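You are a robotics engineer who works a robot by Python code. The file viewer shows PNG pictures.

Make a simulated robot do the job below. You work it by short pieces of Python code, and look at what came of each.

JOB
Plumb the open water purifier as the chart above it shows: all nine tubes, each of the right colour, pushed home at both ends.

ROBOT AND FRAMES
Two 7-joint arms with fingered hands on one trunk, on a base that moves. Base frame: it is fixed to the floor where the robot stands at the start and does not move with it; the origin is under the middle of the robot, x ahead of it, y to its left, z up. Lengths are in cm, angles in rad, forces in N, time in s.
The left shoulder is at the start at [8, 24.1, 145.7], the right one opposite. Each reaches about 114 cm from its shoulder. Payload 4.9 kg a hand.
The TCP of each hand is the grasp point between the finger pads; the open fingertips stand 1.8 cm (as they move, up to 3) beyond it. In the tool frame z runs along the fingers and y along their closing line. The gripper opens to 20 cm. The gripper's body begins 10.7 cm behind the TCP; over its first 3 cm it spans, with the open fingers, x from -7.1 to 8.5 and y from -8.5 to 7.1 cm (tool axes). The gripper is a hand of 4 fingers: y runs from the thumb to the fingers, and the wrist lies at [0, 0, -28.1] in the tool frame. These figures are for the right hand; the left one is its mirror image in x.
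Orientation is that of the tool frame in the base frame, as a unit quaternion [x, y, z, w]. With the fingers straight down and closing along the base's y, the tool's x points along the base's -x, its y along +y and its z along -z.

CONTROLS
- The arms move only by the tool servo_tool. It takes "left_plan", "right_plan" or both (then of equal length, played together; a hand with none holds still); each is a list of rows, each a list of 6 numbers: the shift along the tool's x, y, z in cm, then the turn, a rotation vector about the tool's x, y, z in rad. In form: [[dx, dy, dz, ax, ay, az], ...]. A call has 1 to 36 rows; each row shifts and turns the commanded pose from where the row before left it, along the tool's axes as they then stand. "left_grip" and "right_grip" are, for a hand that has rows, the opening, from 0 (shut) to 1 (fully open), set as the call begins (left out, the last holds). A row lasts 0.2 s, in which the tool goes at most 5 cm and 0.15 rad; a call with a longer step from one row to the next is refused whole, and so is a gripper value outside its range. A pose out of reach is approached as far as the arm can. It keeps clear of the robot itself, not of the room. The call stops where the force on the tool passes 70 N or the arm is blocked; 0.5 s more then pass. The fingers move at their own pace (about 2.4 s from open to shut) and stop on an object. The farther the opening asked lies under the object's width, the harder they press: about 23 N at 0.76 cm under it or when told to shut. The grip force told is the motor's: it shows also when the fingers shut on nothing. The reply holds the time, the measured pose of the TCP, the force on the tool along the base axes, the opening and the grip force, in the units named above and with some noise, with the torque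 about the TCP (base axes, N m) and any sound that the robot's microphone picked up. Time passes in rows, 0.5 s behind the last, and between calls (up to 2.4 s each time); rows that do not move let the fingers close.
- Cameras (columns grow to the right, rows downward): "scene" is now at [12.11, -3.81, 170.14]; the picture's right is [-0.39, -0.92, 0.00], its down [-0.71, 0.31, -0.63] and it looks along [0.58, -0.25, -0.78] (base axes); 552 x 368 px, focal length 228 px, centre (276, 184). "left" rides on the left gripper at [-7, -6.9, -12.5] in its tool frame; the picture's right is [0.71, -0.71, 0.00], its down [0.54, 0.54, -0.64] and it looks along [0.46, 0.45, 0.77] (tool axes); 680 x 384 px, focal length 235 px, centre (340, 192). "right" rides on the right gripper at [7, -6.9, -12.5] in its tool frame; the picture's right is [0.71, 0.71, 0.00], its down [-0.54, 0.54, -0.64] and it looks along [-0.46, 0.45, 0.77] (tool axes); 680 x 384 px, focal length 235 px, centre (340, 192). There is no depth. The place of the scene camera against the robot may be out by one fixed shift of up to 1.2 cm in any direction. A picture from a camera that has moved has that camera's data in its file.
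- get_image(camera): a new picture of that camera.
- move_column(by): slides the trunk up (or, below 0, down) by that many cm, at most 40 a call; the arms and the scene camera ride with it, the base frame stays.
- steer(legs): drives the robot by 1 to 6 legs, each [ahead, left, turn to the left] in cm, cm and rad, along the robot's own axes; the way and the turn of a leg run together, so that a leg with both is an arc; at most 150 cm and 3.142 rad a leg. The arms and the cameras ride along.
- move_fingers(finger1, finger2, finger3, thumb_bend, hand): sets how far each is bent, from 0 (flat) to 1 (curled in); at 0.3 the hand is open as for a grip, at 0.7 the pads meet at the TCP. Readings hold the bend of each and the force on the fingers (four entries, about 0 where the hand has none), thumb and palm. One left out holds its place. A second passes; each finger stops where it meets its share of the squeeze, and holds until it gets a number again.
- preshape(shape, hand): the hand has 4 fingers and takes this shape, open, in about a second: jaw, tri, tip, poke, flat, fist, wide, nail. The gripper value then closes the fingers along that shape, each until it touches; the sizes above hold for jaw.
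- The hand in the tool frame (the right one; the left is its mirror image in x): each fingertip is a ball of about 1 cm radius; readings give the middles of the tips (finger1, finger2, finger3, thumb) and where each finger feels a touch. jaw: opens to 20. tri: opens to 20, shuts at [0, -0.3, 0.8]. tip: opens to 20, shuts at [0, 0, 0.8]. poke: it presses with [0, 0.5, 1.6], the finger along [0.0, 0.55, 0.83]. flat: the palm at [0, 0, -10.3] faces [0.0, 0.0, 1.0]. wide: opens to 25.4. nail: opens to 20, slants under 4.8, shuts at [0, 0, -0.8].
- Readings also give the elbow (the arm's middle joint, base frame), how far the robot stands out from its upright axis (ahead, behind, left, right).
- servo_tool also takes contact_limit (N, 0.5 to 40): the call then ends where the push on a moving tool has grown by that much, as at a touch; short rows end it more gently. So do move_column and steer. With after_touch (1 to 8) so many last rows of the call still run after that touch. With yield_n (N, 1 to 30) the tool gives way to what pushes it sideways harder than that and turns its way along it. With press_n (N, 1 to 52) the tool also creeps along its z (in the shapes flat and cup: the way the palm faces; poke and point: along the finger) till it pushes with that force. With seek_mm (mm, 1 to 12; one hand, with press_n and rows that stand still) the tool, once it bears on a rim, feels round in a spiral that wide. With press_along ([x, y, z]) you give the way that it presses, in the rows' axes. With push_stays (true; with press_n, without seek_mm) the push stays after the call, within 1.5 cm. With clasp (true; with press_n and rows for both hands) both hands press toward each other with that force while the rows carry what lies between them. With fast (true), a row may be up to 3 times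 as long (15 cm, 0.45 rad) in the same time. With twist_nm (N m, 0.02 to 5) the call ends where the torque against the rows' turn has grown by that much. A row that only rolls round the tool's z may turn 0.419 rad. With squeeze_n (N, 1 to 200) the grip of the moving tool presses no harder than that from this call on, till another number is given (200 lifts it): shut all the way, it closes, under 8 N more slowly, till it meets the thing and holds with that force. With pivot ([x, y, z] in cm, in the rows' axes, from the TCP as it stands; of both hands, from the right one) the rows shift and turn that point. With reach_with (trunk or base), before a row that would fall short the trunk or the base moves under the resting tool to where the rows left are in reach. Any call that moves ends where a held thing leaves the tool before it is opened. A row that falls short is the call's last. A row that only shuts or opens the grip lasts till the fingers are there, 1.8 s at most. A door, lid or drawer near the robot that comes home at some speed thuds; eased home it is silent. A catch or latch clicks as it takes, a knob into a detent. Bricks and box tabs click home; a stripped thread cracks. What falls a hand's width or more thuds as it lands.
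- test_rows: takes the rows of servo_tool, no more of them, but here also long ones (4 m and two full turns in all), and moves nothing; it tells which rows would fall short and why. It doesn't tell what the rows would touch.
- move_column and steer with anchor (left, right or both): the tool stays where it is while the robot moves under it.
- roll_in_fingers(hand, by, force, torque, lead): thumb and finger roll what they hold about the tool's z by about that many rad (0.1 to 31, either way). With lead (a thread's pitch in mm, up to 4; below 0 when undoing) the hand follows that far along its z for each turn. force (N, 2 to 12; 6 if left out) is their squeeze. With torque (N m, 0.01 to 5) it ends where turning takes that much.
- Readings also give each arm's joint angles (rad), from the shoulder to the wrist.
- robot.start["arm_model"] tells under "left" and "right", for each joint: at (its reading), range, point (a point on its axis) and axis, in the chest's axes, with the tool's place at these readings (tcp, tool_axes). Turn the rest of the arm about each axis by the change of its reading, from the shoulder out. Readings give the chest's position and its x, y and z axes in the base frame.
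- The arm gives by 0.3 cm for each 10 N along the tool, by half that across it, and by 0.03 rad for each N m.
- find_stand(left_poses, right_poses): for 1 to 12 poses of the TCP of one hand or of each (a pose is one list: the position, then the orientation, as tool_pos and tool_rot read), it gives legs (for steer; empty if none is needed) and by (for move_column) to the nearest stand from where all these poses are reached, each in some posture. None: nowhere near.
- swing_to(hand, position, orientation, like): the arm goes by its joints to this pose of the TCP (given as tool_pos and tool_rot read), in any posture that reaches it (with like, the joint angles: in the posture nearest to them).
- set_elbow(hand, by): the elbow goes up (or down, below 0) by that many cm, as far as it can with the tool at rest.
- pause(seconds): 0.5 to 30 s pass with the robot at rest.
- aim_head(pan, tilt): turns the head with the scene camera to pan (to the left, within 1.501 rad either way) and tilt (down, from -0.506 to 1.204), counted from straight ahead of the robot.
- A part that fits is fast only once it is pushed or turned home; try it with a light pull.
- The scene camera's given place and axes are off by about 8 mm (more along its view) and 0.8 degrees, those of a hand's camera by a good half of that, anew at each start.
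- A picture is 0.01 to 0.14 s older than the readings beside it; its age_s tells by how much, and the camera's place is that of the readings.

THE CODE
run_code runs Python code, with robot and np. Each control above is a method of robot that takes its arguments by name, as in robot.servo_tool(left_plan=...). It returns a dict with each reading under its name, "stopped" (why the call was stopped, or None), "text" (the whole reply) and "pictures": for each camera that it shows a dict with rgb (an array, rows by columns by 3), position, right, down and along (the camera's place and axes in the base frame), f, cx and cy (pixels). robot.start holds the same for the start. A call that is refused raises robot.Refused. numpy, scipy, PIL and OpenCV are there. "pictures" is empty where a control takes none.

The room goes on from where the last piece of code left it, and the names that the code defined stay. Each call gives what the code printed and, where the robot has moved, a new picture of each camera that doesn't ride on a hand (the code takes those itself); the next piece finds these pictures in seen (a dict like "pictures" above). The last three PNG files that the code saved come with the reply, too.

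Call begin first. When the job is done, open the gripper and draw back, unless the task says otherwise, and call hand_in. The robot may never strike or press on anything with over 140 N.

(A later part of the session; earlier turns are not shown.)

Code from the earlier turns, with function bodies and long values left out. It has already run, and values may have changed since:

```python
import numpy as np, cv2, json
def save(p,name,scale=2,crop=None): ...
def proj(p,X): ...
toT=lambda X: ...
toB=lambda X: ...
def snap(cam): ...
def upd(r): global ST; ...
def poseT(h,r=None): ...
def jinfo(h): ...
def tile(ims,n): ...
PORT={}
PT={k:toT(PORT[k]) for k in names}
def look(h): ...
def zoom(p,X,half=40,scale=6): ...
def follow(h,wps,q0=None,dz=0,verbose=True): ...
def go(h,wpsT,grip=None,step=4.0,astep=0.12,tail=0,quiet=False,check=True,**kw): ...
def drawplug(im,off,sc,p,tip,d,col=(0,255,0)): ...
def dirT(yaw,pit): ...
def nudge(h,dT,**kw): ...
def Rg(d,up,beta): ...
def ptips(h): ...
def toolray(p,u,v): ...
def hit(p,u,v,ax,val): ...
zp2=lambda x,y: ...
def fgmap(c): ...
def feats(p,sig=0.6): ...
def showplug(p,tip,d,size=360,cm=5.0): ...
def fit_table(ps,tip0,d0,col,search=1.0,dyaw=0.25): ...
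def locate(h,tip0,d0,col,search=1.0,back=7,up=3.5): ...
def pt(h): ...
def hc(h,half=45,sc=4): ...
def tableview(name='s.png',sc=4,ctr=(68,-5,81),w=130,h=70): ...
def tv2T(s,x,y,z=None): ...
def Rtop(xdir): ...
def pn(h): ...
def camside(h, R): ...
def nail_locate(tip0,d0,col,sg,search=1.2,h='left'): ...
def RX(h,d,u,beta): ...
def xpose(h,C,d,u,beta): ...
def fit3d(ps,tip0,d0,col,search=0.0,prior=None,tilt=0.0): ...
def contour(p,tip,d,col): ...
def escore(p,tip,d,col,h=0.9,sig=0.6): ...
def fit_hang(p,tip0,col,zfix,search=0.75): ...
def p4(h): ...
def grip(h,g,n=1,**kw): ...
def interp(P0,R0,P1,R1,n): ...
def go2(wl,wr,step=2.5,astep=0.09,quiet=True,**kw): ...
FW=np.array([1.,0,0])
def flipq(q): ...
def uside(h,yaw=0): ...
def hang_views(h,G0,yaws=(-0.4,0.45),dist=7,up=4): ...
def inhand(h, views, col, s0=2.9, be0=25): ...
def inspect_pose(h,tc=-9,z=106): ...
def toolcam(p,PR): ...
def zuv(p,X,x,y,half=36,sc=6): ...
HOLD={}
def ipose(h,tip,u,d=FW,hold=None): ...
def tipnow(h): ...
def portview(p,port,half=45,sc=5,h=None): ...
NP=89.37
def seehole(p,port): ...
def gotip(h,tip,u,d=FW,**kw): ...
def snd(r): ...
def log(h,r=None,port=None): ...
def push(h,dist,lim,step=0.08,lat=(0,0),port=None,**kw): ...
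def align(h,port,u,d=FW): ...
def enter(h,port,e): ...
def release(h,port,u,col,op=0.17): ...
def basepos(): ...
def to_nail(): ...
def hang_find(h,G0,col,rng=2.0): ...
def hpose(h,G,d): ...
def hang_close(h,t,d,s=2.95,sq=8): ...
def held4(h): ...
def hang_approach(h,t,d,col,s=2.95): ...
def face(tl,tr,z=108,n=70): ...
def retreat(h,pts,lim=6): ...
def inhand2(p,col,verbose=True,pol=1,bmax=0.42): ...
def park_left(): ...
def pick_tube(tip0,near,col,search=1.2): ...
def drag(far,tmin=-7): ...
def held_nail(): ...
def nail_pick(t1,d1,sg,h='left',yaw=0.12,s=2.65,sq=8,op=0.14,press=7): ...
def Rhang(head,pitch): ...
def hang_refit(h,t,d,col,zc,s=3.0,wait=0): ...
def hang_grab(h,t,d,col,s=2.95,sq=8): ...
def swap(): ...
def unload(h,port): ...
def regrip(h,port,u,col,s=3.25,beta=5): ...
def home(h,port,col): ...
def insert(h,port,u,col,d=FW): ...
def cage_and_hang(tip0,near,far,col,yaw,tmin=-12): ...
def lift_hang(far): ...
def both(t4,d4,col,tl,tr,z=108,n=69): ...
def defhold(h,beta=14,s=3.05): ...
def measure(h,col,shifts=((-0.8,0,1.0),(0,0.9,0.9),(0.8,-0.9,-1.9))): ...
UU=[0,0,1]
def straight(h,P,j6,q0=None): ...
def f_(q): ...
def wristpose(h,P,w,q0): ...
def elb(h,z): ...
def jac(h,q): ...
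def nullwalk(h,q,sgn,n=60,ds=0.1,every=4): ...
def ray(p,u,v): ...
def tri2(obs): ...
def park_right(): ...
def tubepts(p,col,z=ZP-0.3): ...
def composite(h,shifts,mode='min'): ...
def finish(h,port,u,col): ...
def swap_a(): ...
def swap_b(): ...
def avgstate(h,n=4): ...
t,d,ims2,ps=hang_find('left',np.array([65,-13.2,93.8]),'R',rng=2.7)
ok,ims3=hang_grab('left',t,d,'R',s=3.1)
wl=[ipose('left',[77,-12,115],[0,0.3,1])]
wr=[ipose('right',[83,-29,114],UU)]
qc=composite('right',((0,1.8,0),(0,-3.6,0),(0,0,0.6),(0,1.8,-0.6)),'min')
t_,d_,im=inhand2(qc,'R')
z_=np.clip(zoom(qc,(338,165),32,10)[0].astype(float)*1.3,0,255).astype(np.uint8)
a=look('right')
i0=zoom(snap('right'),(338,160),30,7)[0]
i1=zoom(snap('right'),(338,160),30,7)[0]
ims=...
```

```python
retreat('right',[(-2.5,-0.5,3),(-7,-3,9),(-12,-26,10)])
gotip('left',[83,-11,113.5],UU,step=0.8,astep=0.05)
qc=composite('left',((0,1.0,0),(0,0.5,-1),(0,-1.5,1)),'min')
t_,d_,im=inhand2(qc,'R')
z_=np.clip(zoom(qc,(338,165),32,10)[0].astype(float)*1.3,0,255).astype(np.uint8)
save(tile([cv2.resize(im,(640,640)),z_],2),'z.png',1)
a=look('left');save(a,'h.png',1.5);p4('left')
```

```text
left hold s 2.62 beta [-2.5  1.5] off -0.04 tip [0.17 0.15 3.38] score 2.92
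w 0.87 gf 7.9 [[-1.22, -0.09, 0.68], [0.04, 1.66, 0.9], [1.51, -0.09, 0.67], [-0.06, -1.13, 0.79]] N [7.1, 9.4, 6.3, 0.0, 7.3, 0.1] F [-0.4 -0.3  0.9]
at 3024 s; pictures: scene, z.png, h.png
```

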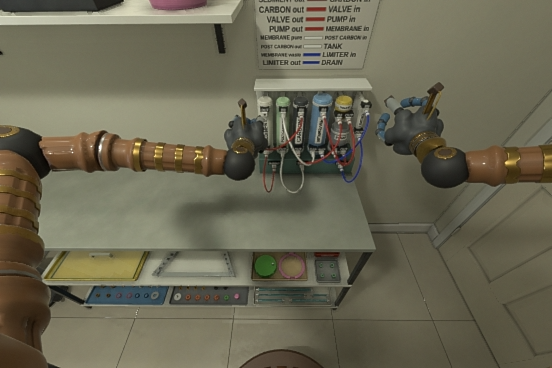

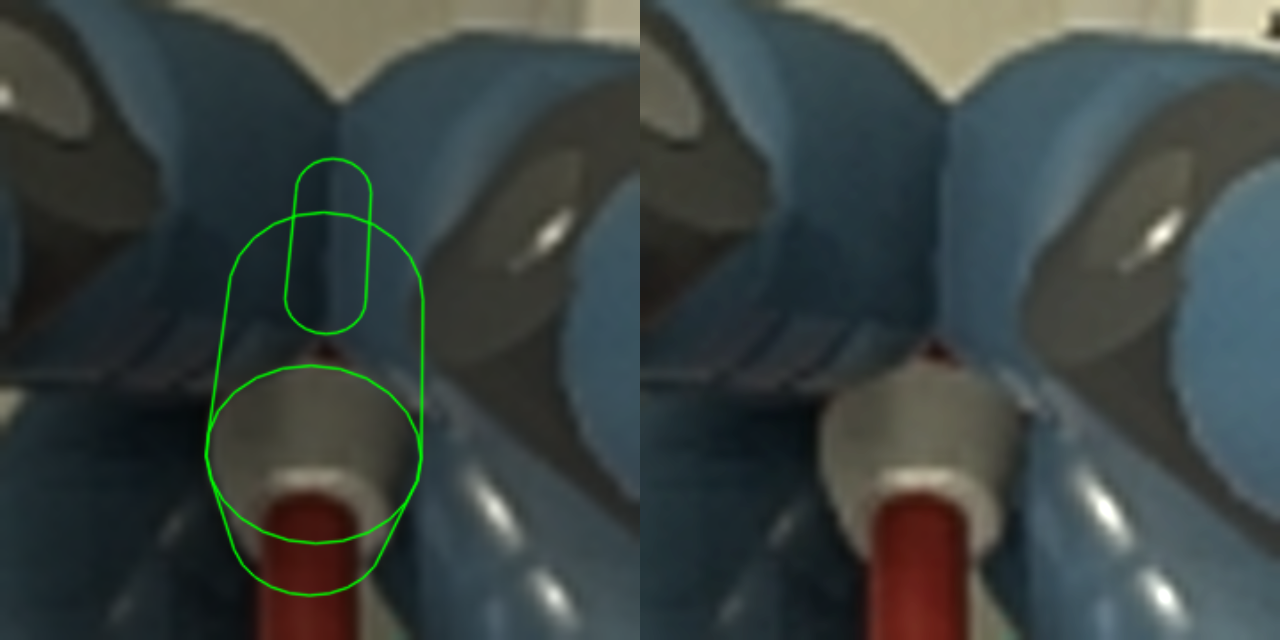

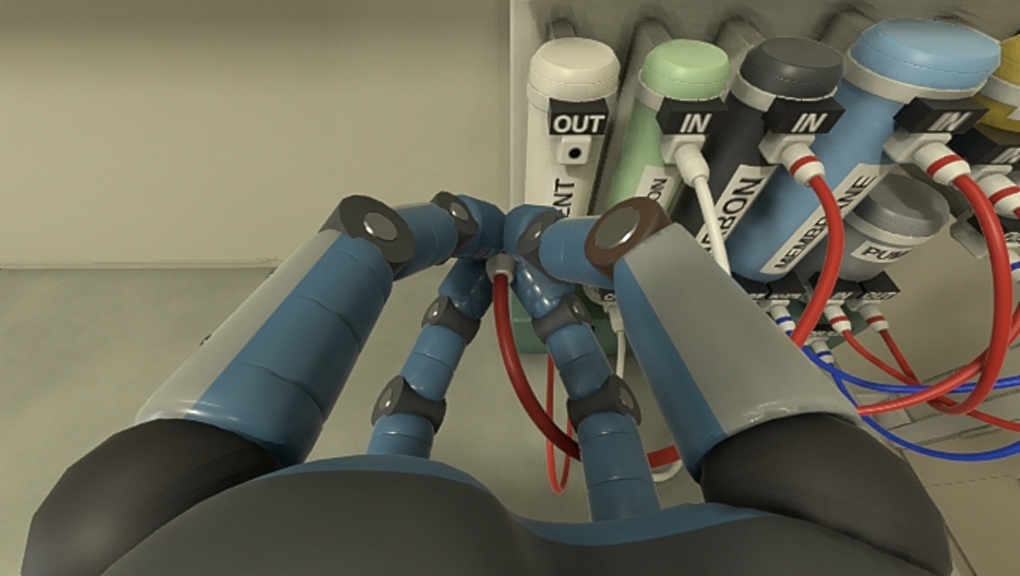

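```python
nudge('left',[-1,-1.5,1],step=0.8)
tipL=tipnow('left')[0];print(tipL)
d_a=dirT(0.75,-0.25);d_b=dirT(0.7,0.0)
pa=xpose('right',[76,-27,121],d_a,[0,0,1],np.radians(10));pb=xpose('right',[77,-28,121],d_b,[0.5,-1,0.2],np.radians(10))
for p_ in(pa,pb): print('cam',(p_[0]+p_[1]@np.array([7,-6.9,-12.5])).round(1))
print(follow('right',[pa,pb]))
```

```text
[ 82.086 -12.283 114.641]
cam [ 70.1 -32.6 135.4]
cam [ 75.9 -44.4 123.1]
[ 75. -27. 121.] [ 0.92  1.98 -1.82  2.08  0.4  -0.28 -2.37] 0.02 [ 34. -76. 148.]
[ 76. -29. 121.] [ 1.05  1.33 -1.61  2.    0.63 -0.13 -1.83] 0.0 [ 31. -81. 120.]
(array([ 1.047,  1.327, -1.61 ,  2.002,  0.625, -0.128, -1.829]), np.float64(0.016194269982719823))
at 3025 s; pictures: scene
```

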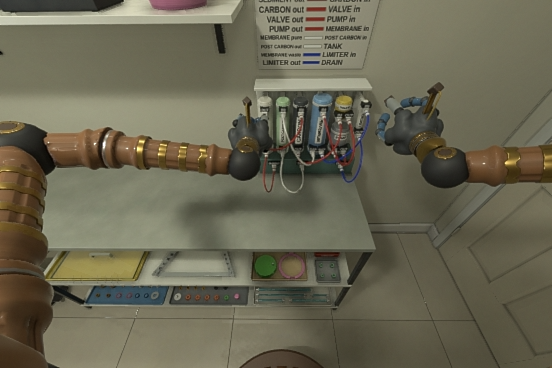

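```python
pa=xpose('right',[76,-29,118],dirT(0.2,0.0),[0,-0.35,1],np.radians(8))
print(follow('right',[pa]))
go('right',pa,step=1.5,astep=0.07,quiet=True,grip=0.0);jinfo('right')
a=look('right');save(a,'h.png',1.6)
defhold('left',beta=2,s=2.9);tl,dl=tipnow('left');print(tl,dl)
t_,d_,sc,ims=fit3d([a],tl,dl,'R',search=0.5,tilt=0.1,prior=lambda t,dd:0.3*np.sum((t-tl)**2));print(t_,d_,sc)
save(tile([ims[0],cv2.resize(zoom(a,toB(tl),30,6)[0],ims[0].shape[1::-1])],2),'z.png',1.5)
```

```text
[ 75. -29. 118.] [ 0.83  1.51 -1.78  2.25 -0.08 -1.19 -1.94] 0.0 [ 39. -76. 128.]
(array([ 0.828,  1.51 , -1.778,  2.255, -0.084, -1.191, -1.944]), np.float64(0.004225211496002768))
right [0.796, 1.623, -1.841, 2.272, -0.091, -1.227, -1.812] elbow [ 40.4 -75.1 132.2] chest [ -1.4 -22.  131.1]
[ 81.914 -12.213 113.985] [ 0.978 -0.002 -0.21 ]
[ 81.908 -12.218 113.975] [ 0.832  0.151 -0.534] 0.11939538550770952
at 3030 s; pictures: scene, h.png, z.png
```

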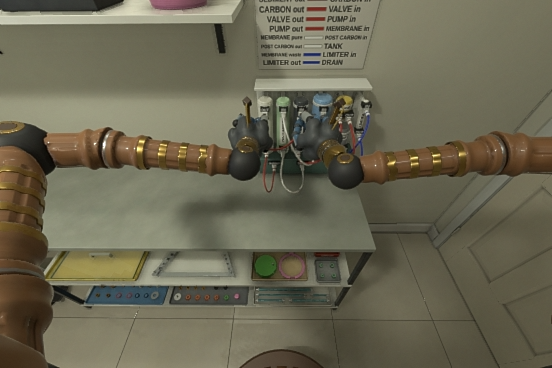

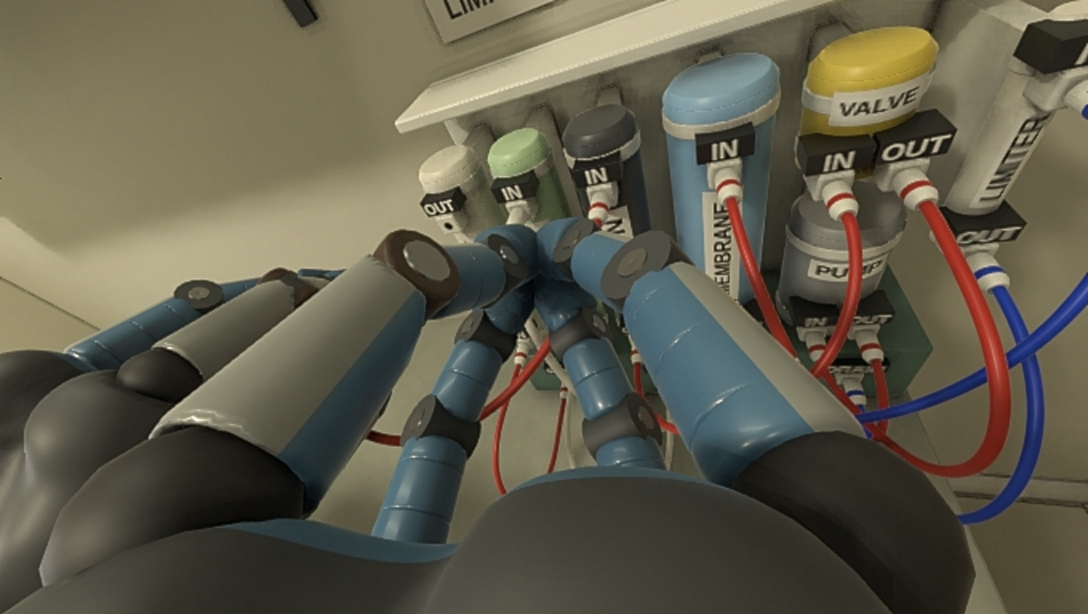

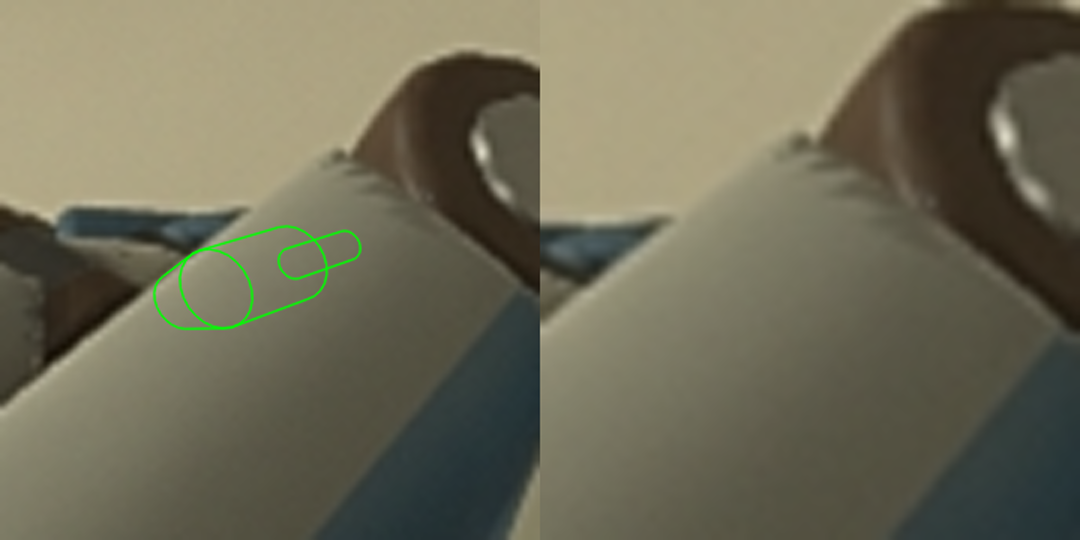

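```python
CAMP=np.array([7,-6.9,-12.5]);CR=np.array([.707,.707,0]);CD=np.array([-.54,.54,-.64]);CA=np.array([-.46,.45,.77])
def pixR(pose_,X):
    P,R=pose_;v=R.T@(np.array(X)-P)-CAMP;return np.array([340+235*(v@CR)/(v@CA),192+235*(v@CD)/(v@CA)]),np.linalg.norm(v)
for C,yaw,pit,roll in [([78,-29,117],0,-0.3,0),([78,-29,117],0.1,-0.45,0),([78,-28,117],0.0,-0.3,0.3),([78,-28,117],0.3,-0.6,0.0),([79,-29,116],0,0,0),([78,-27,116],0.3,-0.5,0.3)]:
    p_=xpose('right',C,dirT(yaw,pit),[0,np.sin(roll),np.cos(roll)],np.radians(8))
    print(C,yaw,pit,roll,'cam',(p_[0]+p_[1]@CAMP).round(0),[ (pixR(p_,X)[0].round(0),round(pixR(p_,X)[1])) for X in (tl,PT['SED_OUT'])],follow('right',[p_],verbose=False)[0].round(1))
```

```text
[78, -29, 117] 0 -0.3 0 cam [ 70. -29. 132.] [(array([152., 155.]), 27), (array([213., 105.]), 30)] [ 0.6  1.7 -1.7  2.1  0.5 -1.4 -2.2]
[78, -29, 117] 0.1 -0.45 0 cam [ 72. -30. 133.] [(array([158., 131.]), 27), (array([219.,  78.]), 30)] [ 0.7  1.8 -1.7  2.1  0.7 -1.2 -2.4]
[78, -28, 117] 0.0 -0.3 0.3 cam [ 70. -24. 131.] [(array([129., 103.]), 24), (array([210.,  66.]), 28)] [ 0.6  1.8 -1.8  2.1  0.5 -1.4 -2.4]
[78, -28, 117] 0.3 -0.6 0.0 cam [ 75. -29. 133.] [(array([182.,  91.]), 26), (array([249.,  41.]), 29)] [ 0.7  1.8 -1.6  2.   1.  -1.  -2.7]
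[79, -29, 116] 0 0 0 cam [ 67. -29. 128.] [(array([143., 171.]), 26), (array([216., 135.]), 30)] [ 0.6  1.6 -1.9  2.1 -0.  -1.5 -2.1]
[78, -27, 116] 0.3 -0.5 0.3 cam [ 72. -25. 131.] [(array([183.,  46.]), 24), (array([271.,  23.]), 27)] [ 0.7  1.9 -1.8  2.1  0.8 -1.  -2.7]
at 3030 s; pictures: none, as the robot has not moved
```

```python
go('right',xpose('right',[79.5,-29.5,116.5],FW,UU,np.radians(8)),step=1.0,astep=0.06,quiet=True)
PS=[];ims=[]
for ro in (0.75,0.3,-0.1):
    gotip('left',[84,-12.5,114],[0,np.sin(ro),np.cos(ro)],step=0.8,astep=0.06)
    p=look('right');tl,dl=tipnow('left');PS.append((p,poseT('left'),tl,dl))
    im,off=zoom(p,toB(tl-1.2*dl),30,7);ims.append(drawplug(im.copy(),np.array(off),7,p,toB(tl),toB(dl)));ims.append(im)
save(tile(ims[::2]+ims[1::2],3),'z.png',1);save(p,'h.png',1.5);p4('left')
```

```text
w 0.87 gf 8.2 [[-1.22, -0.09, 0.68], [0.04, 1.66, 0.9], [1.51, -0.09, 0.67], [-0.06, -1.13, 0.79]] N [7.1, 9.4, 6.2, 0.0, 7.2, 0.0] F [-0.   0.8  0.8]
at 3042 s; pictures: scene, z.png, h.png
```

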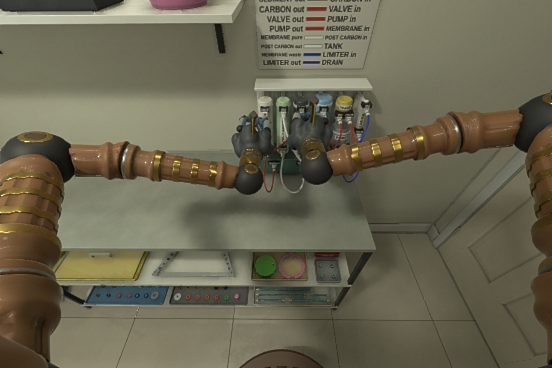

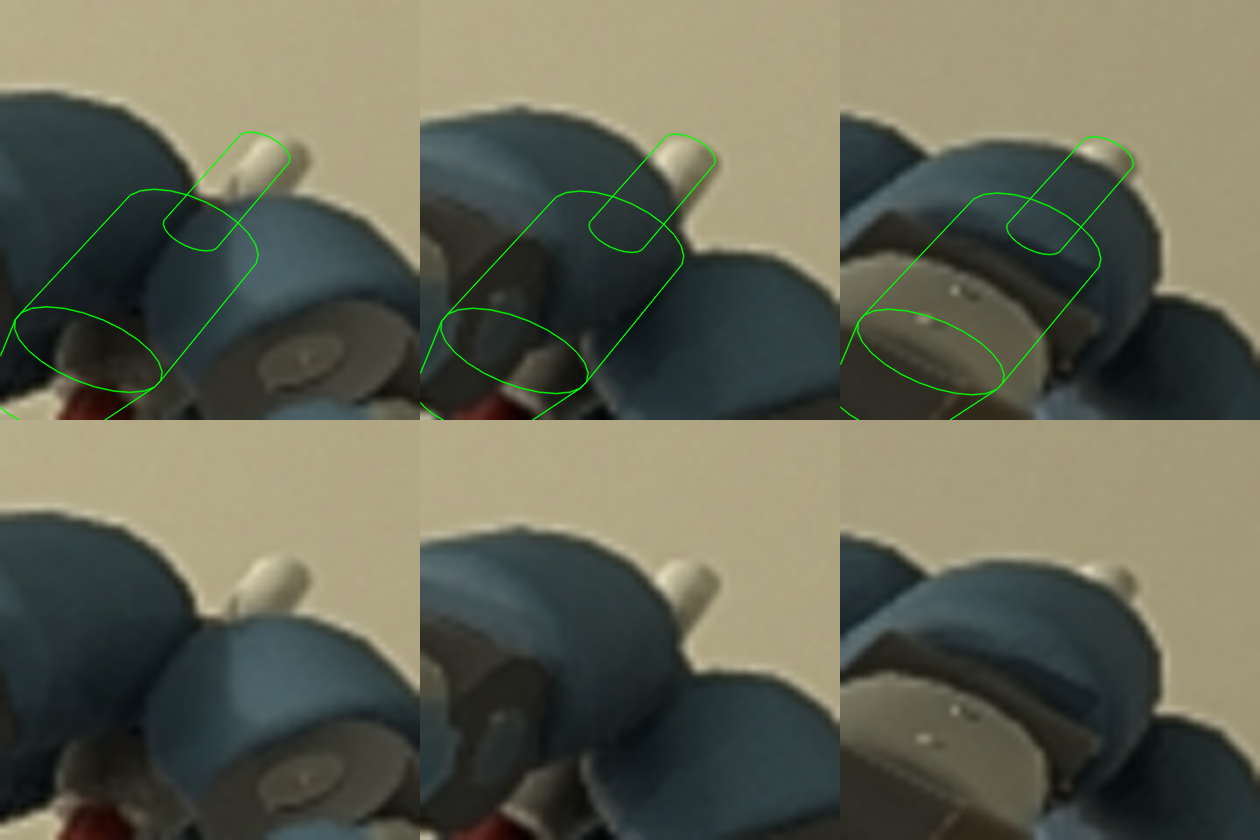

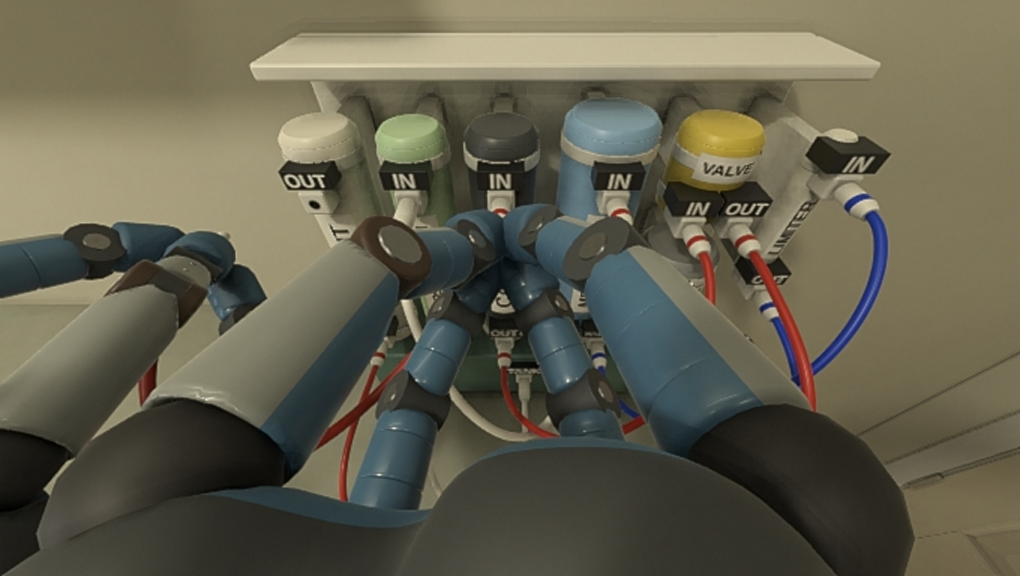

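```python
defhold('left',beta=-1.5,s=2.85);HOLD['left']=(HOLD['left'][0]+[0.03,-0.02,0],HOLD['left'][1])
US=[0,0.55,1]
e,im=align('left','SED_OUT',US)
nudge('left',[e[0]-0.6,e[1],e[2]],step=0.4)
p=look('right');tl,dl=tipnow('left');print(tl-PT['SED_OUT'])
i1,off=zoom(p,PORT['SED_OUT'],22,12)
save(tile([cv2.resize(im,(528,528)),i1,cv2.resize(zoom(snap('left'),(338,160),30,7)[0],(528,528))],3),'z.png',1);p4('left')
```

```text
hole doubtful [ 0.    -0.104  0.214] 64 0.26
SED_OUT hole off [0.   0.01 0.03] 64 0.26 hole-tip [ 1.53  0.17 -0.05] F [ 0.   0.2 -0.4]
[-0.593  0.105 -0.001]
w 0.87 gf 8.3 [[-1.22, -0.09, 0.68], [0.04, 1.66, 0.9], [1.51, -0.09, 0.67], [-0.06, -1.13, 0.79]] N [7.1, 9.6, 6.2, 0.0, 7.3, 0.0] F [-0.3 -0.3 -1.4]
at 3049 s; pictures: scene, z.png
```

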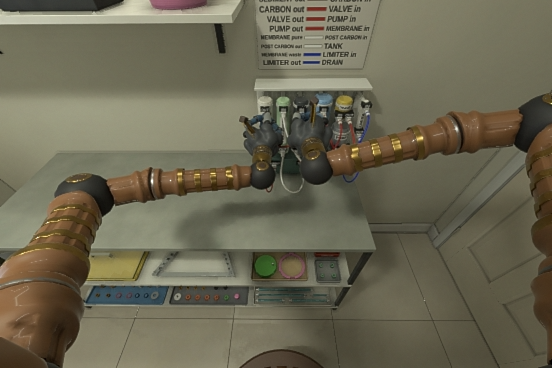

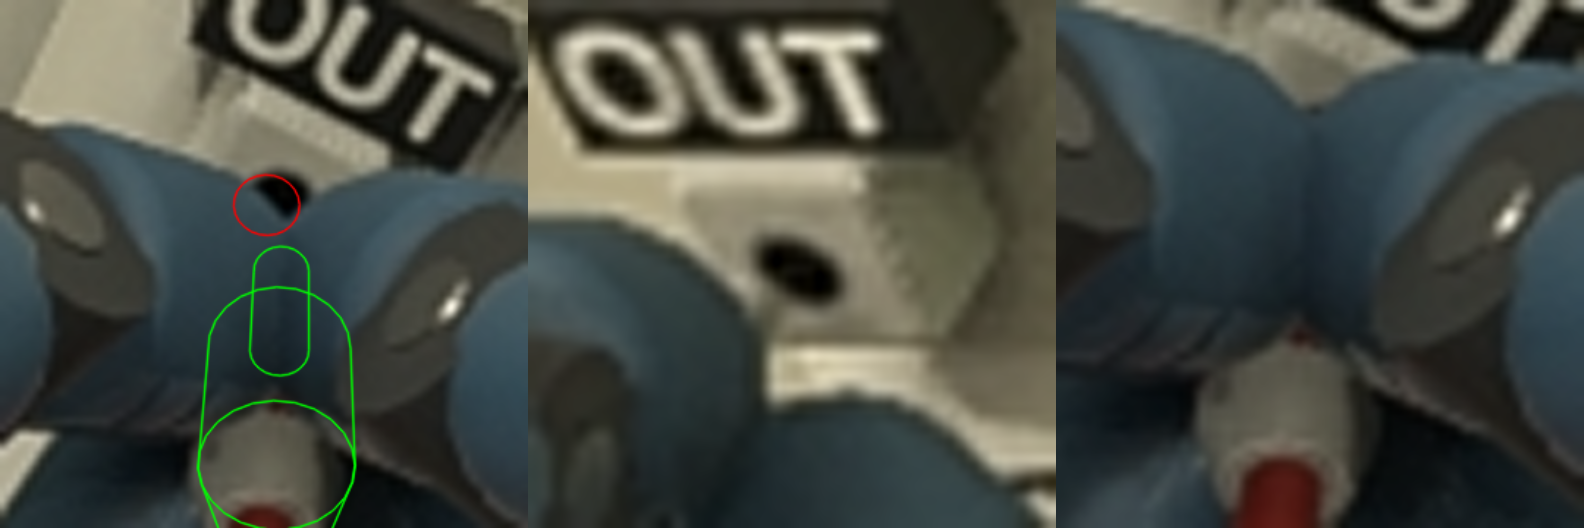

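```python
nudge('left',[0,-0.13,0.05],step=0.3)
r=push('left',1.45,4,port='SED_OUT')
p=look('right');i1,off=zoom(p,PORT['SED_OUT'],22,12)
save(tile([i1,cv2.resize(zoom(snap('left'),(338,160),30,7)[0],(528,528))],2),'z.png',1)
```

```text
depth 0.34 lat [-0.1   0.14] F [-1.7  1.3  0.5] N [7.3, 9.8, 6.7, 0.0, 7.3, 0.1] tipsz [0.68 0.9  0.73 0.79] ['stopped in row 15 (left hand): the force on the tool changed by as muc']
at 3053 s; pictures: scene, z.png
```

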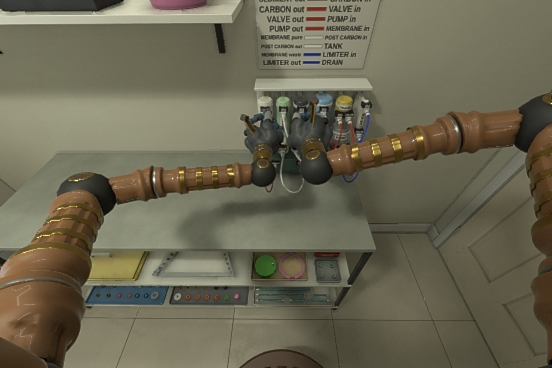

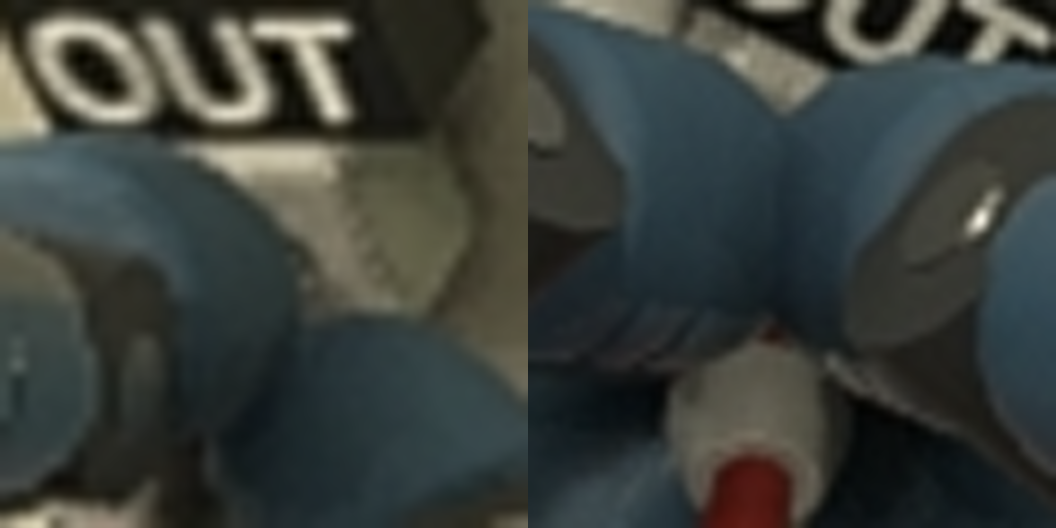

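```python
ims=finish('left','SED_OUT',US,'R')
p=look('right');ims.append(zoom(p,PORT['SED_OUT'],30,8)[0])
save(tile([cv2.resize(i,(400,400)) for i in ims],len(ims)),'z.png',1)
save(look('left'),'h.png',1.5)
```

```text
depth 0.38 lat [-0.1   0.13] F [-2.2 -0.2 -0.4] N [7.3, 9.7, 7.0, 0.0, 7.6, 0.0] tipsz [0.68 0.9  0.66 0.79] ['stopped in row 5 (left hand): the force on the tool changed by as much']
NOT DONE, depth 0.37684920311498615
at 3056 s; pictures: scene, z.png, h.png
```

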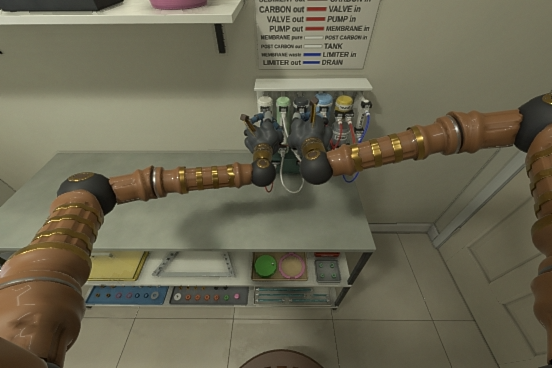

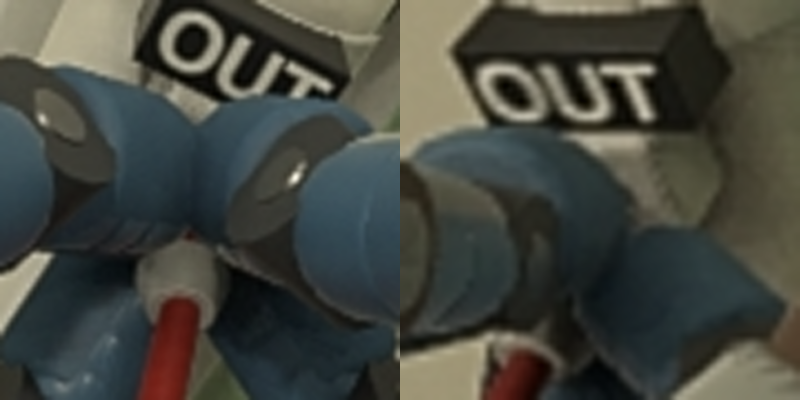

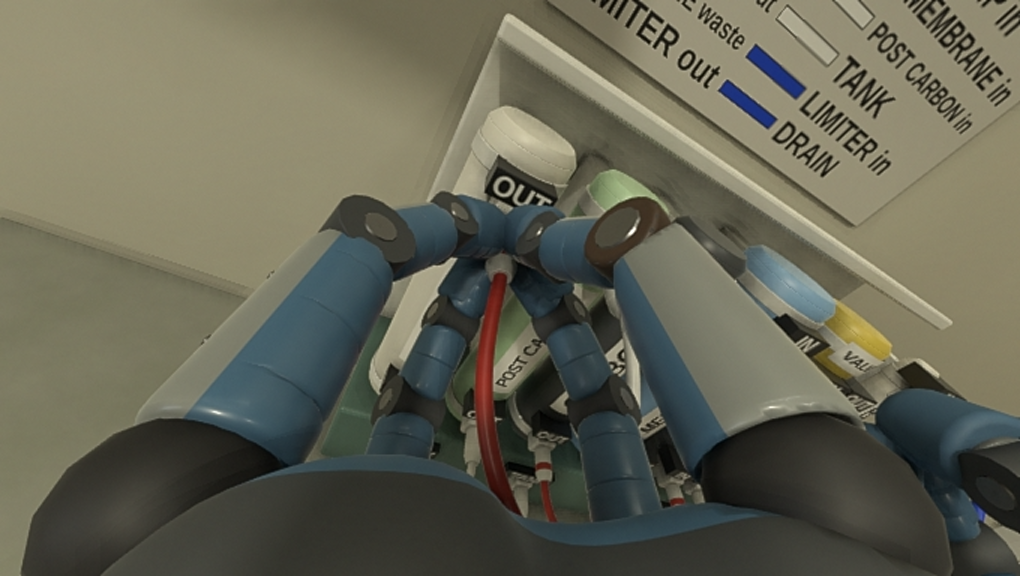

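```python
def Fm(h,n=3):
    r=upd(robot.servo_tool(**{h+'_plan':[[0]*6]*n}));return toT(r[h+'_wrist_force'])
print('start',Fm('left').round(1),(tipnow('left')[0]-PT['SED_OUT']).round(2))
for v in ([0,0.15,0],[0,-0.15,0],[0,0,0.15],[0,0,-0.15]):
    nudge('left',v,step=0.1);print(v,Fm('left').round(1),(tipnow('left')[0]-PT['SED_OUT']).round(2));nudge('left',-np.array(v),step=0.1)
print('end',Fm('left').round(1),(tipnow('left')[0]-PT['SED_OUT']).round(2));p4('left')
```

```text
start [-1.8  0.3 -0.1] [ 0.36 -0.1   0.13]
[0, 0.15, 0] [-2.6 -1.3 -1. ] [0.53 0.09 0.11]
[0, -0.15, 0] [-4.1  0.1 -0.2] [ 0.44 -0.2  -0.06]
[0, 0, 0.15] [-1.7 -0.2 -1.6] [ 0.38 -0.05  0.14]
[0, 0, -0.15] [-4.   0.4  1.3] [ 0.36 -0.14  0.01]
end [-1.9 -0.5 -0.6] [ 0.25 -0.01  0.09]
w 0.84 gf 7.8 [[-1.22, -0.09, 0.68], [0.04, 1.66, 0.9], [1.49, 0.02, 0.73], [-0.06, -1.13, 0.79]] N [6.8, 9.9, 6.0, 0.0, 7.0, 0.0] F [-1.9 -0.5 -0.6]
at 3065 s; pictures: scene
```

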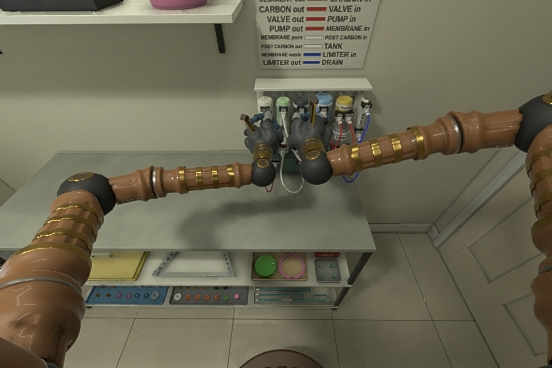

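```python
US=[0,np.sin(0.9),np.cos(0.9)]
nudge('left',[-0.5,0,0],step=0.2)
gotip('left',PT['SED_OUT']+[-0.15,-0.05,0.08],US,step=0.3,astep=0.05)
go('right',xpose('right',[78,-30,118],dirT(0.25,-0.5),[0,-0.1,1],np.radians(8)),step=1.0,astep=0.06,quiet=True);jinfo('right')
p=look('right');tl,dl=tipnow('left');print(tl-PT['SED_OUT'],toT(p['position']),Fm('left'))
i1,off=zoom(p,PORT['SED_OUT'],22,12);i2=drawplug(i1.copy(),np.array(off),12,p,toB(tl),toB(dl))
save(tile([i1,i2],2),'z.png',1);save(p,'h.png',1.4)
```

```text
right [0.791, 1.918, -1.696, 2.105, 0.826, -0.944, -2.34] elbow [ 38.4 -73.  146. ] chest [ -1.4 -22.1 131.1]
[-0.223  0.037  0.118] [ 73.049 -33.106 133.21 ] [-0.151  0.581 -0.3  ]
at 3072 s; pictures: scene, z.png, h.png
```

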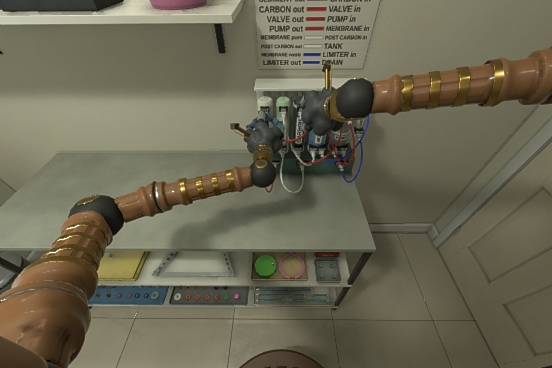

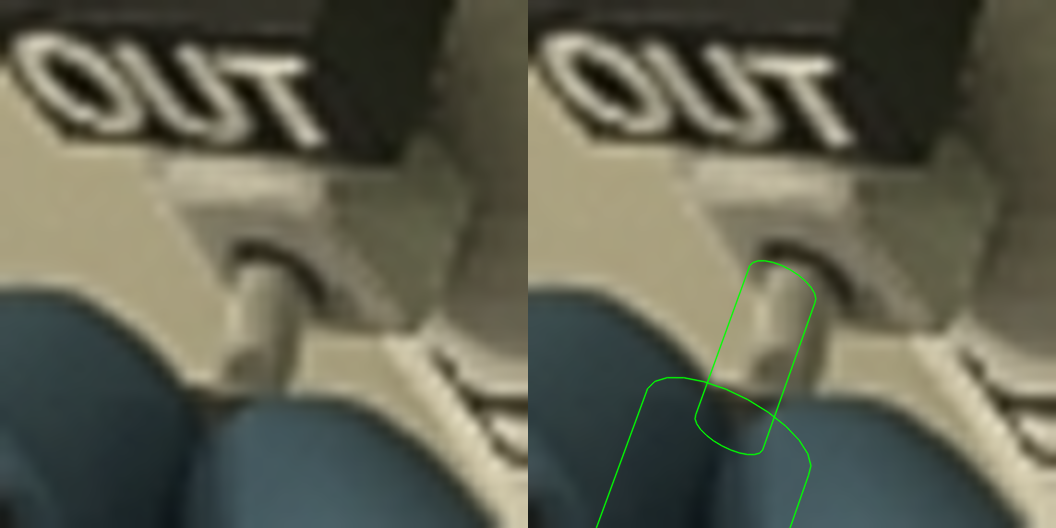

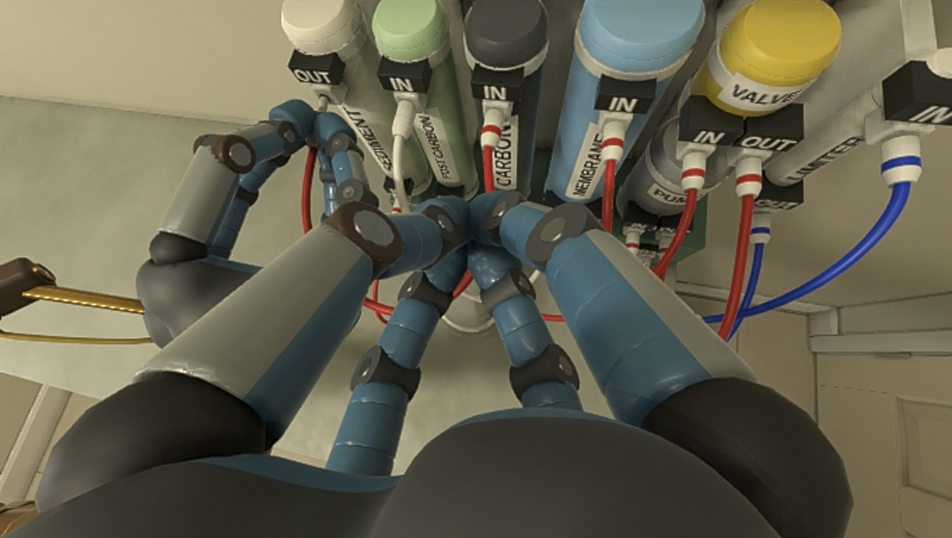

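```python
r=push('left',1.0,4.5,port='SED_OUT')
p=look('right');i1,off=zoom(p,PORT['SED_OUT'],22,12)
save(tile([i1,cv2.resize(zoom(snap('left'),(338,160),30,7)[0],(528,528))],2),'z.png',1)
```

```text
depth 0.49 lat [-0.05 -0.04] F [-1.3  1.6  0. ] N [7.8, 9.5, 6.3, 0.1, 7.3, 0.0] tipsz [0.68 0.9  0.73 0.79] ['stopped in row 11 (left hand): the force on the tool changed by as muc']
at 3075 s; pictures: scene, z.png
```

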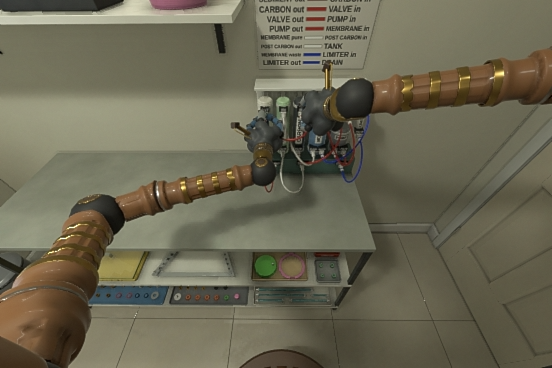

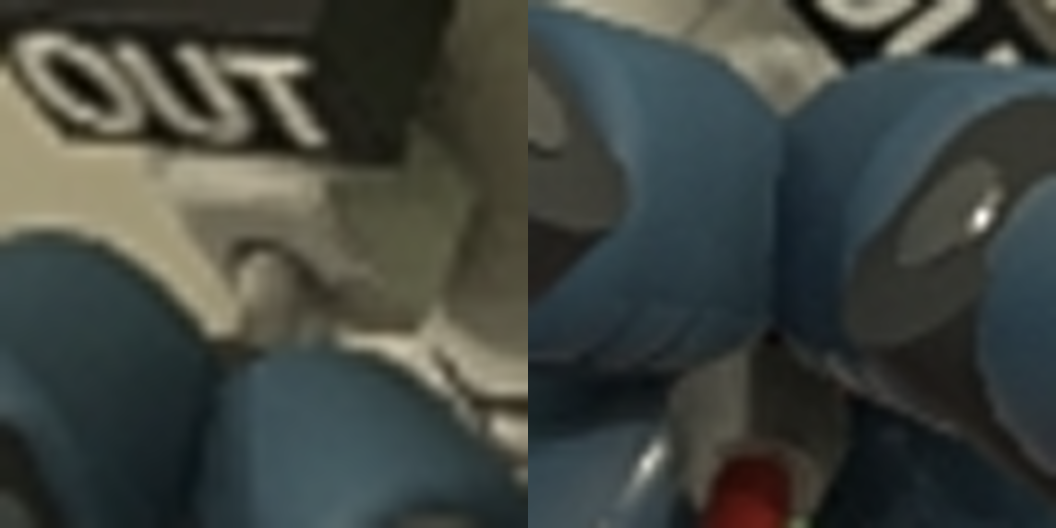

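```python
ims=finish('left','SED_OUT',US,'R')
p=look('right');ims.append(zoom(p,PORT['SED_OUT'],30,8)[0])
save(tile([cv2.resize(i,(400,400)) for i in ims],len(ims)),'z.png',1)
save(look('left'),'h.png',1.5)
```

```text
depth 0.52 lat [-0.07 -0.04] F [-2.7  1.4 -1.1] N [8.0, 9.6, 6.4, 0.1, 7.6, 0.0] tipsz [0.68 0.8  0.67 0.79] ['stopped in row 5 (left hand): the force on the tool changed by as much']
NOT DONE, depth 0.524607648875218
at 3078 s; pictures: scene, z.png, h.png
```

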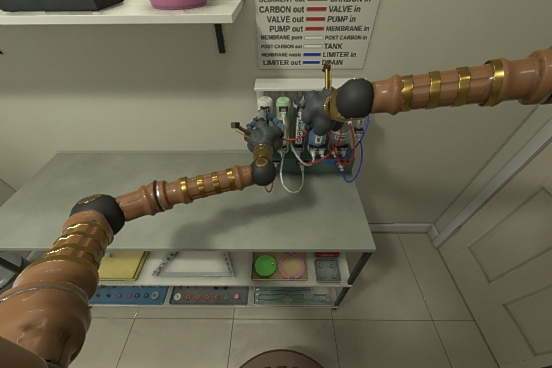

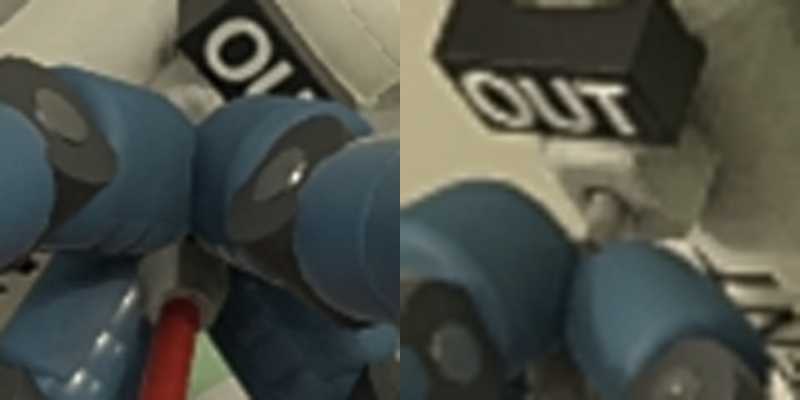

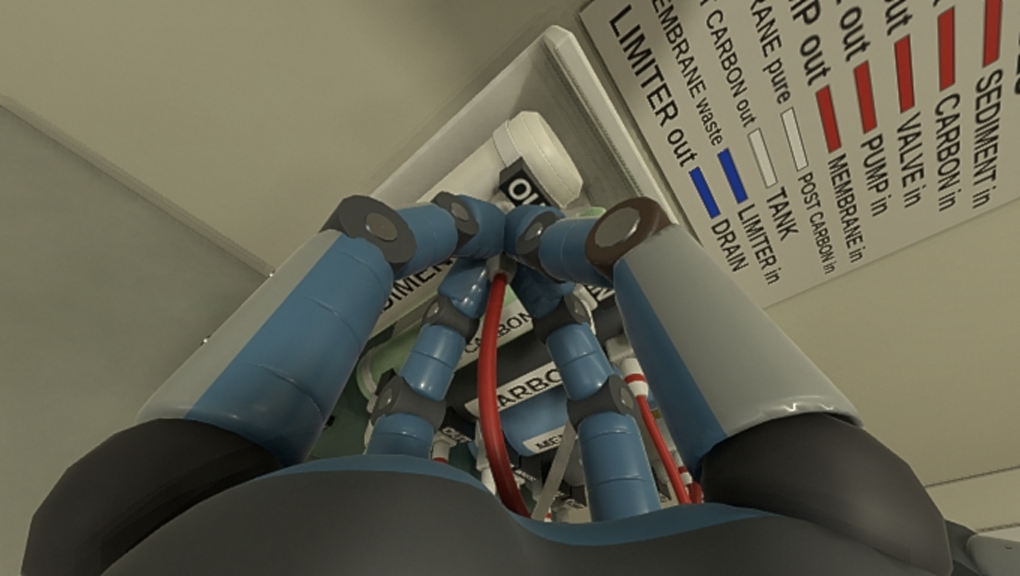

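```python
p=look('right');q=look('left');ims=[]
for pp in (p,q):
    X=PORT['SED_OUT'];im,off=zoom(pp,X-toB(FW)*2.2,38,9);im=np.clip(im.astype(float)*1.35,0,255).astype(np.uint8)
    im=drawplug(im,np.array(off),9,pp,X+toB(FW)*0.45,toB(FW))
    sq=np.array([[0,a_,b_] for a_,b_ in((1,1),(1,-1),(-1,-1),(-1,1))])*0.95
    cv2.polylines(im,[np.round((proj(pp,X+np.array([toB(s_) for s_ in sq]))-np.array(off)+0.5)*9).astype(np.int32)],True,(255,0,0),1,cv2.LINE_AA)
    ims.append(im)
save(tile(ims,2),'z.png',1);print(Fm('left',5))
```

```text
[-1.956  1.557  0.1  ]
at 3080 s; pictures: scene, z.png
```

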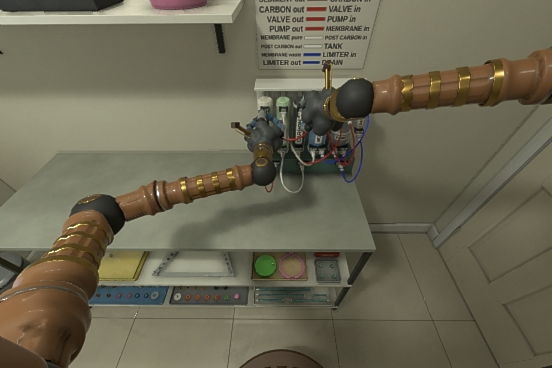

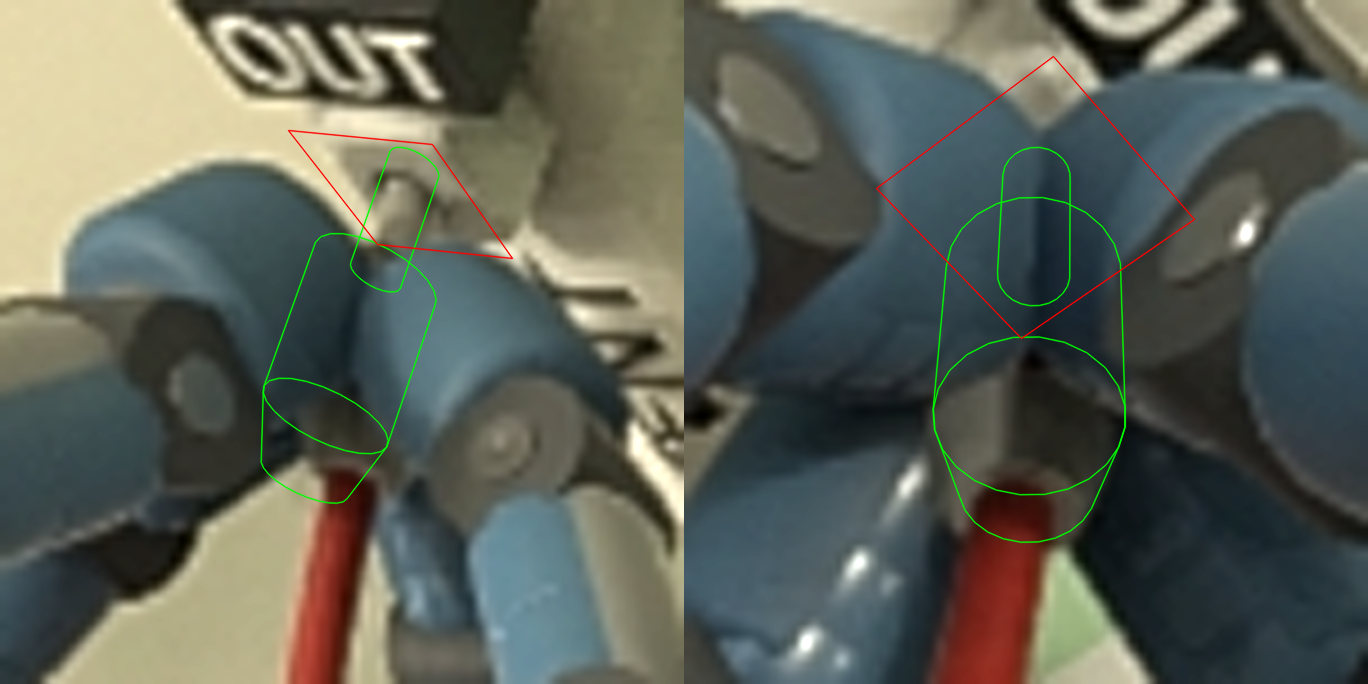

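```python
P,R=poseT('left');tl,dl=tipnow('left')
dw=np.array([1,0.085,0.10]);dw/=np.linalg.norm(dw)
HOLD['left']=(HOLD['left'][0],R.T@dw)
gotip('left',tl-[0.08,0,0],US,step=0.3,astep=0.025);print(Fm('left',4),tipnow('left'))
r=push('left',0.6,6,port='SED_OUT')
p=look('right');q=look('left');ims=[]
for pp in (p,q):
    X=PORT['SED_OUT'];im,off=zoom(pp,X-toB(FW)*2.2,38,9);im=np.clip(im.astype(float)*1.35,0,255).astype(np.uint8)
    ims.append(drawplug(im,np.array(off),9,pp,X+toB(FW)*(tipnow('left')[0][0]-NP),toB(FW)))
save(tile(ims,2),'z.png',1)
```

```text
[-1.123  0.741  0.5  ] (array([ 89.667, -15.35 , 112.576]), array([1.   , 0.002, 0.005]))
depth 0.78 lat [-0.04  0.04] F [-4.4  1.3 -1.9] N [8.3, 9.7, 6.9, 0.0, 6.6, 0.1] tipsz [0.77 0.87 0.68 0.75] []
at 3085 s; pictures: scene, z.png
```

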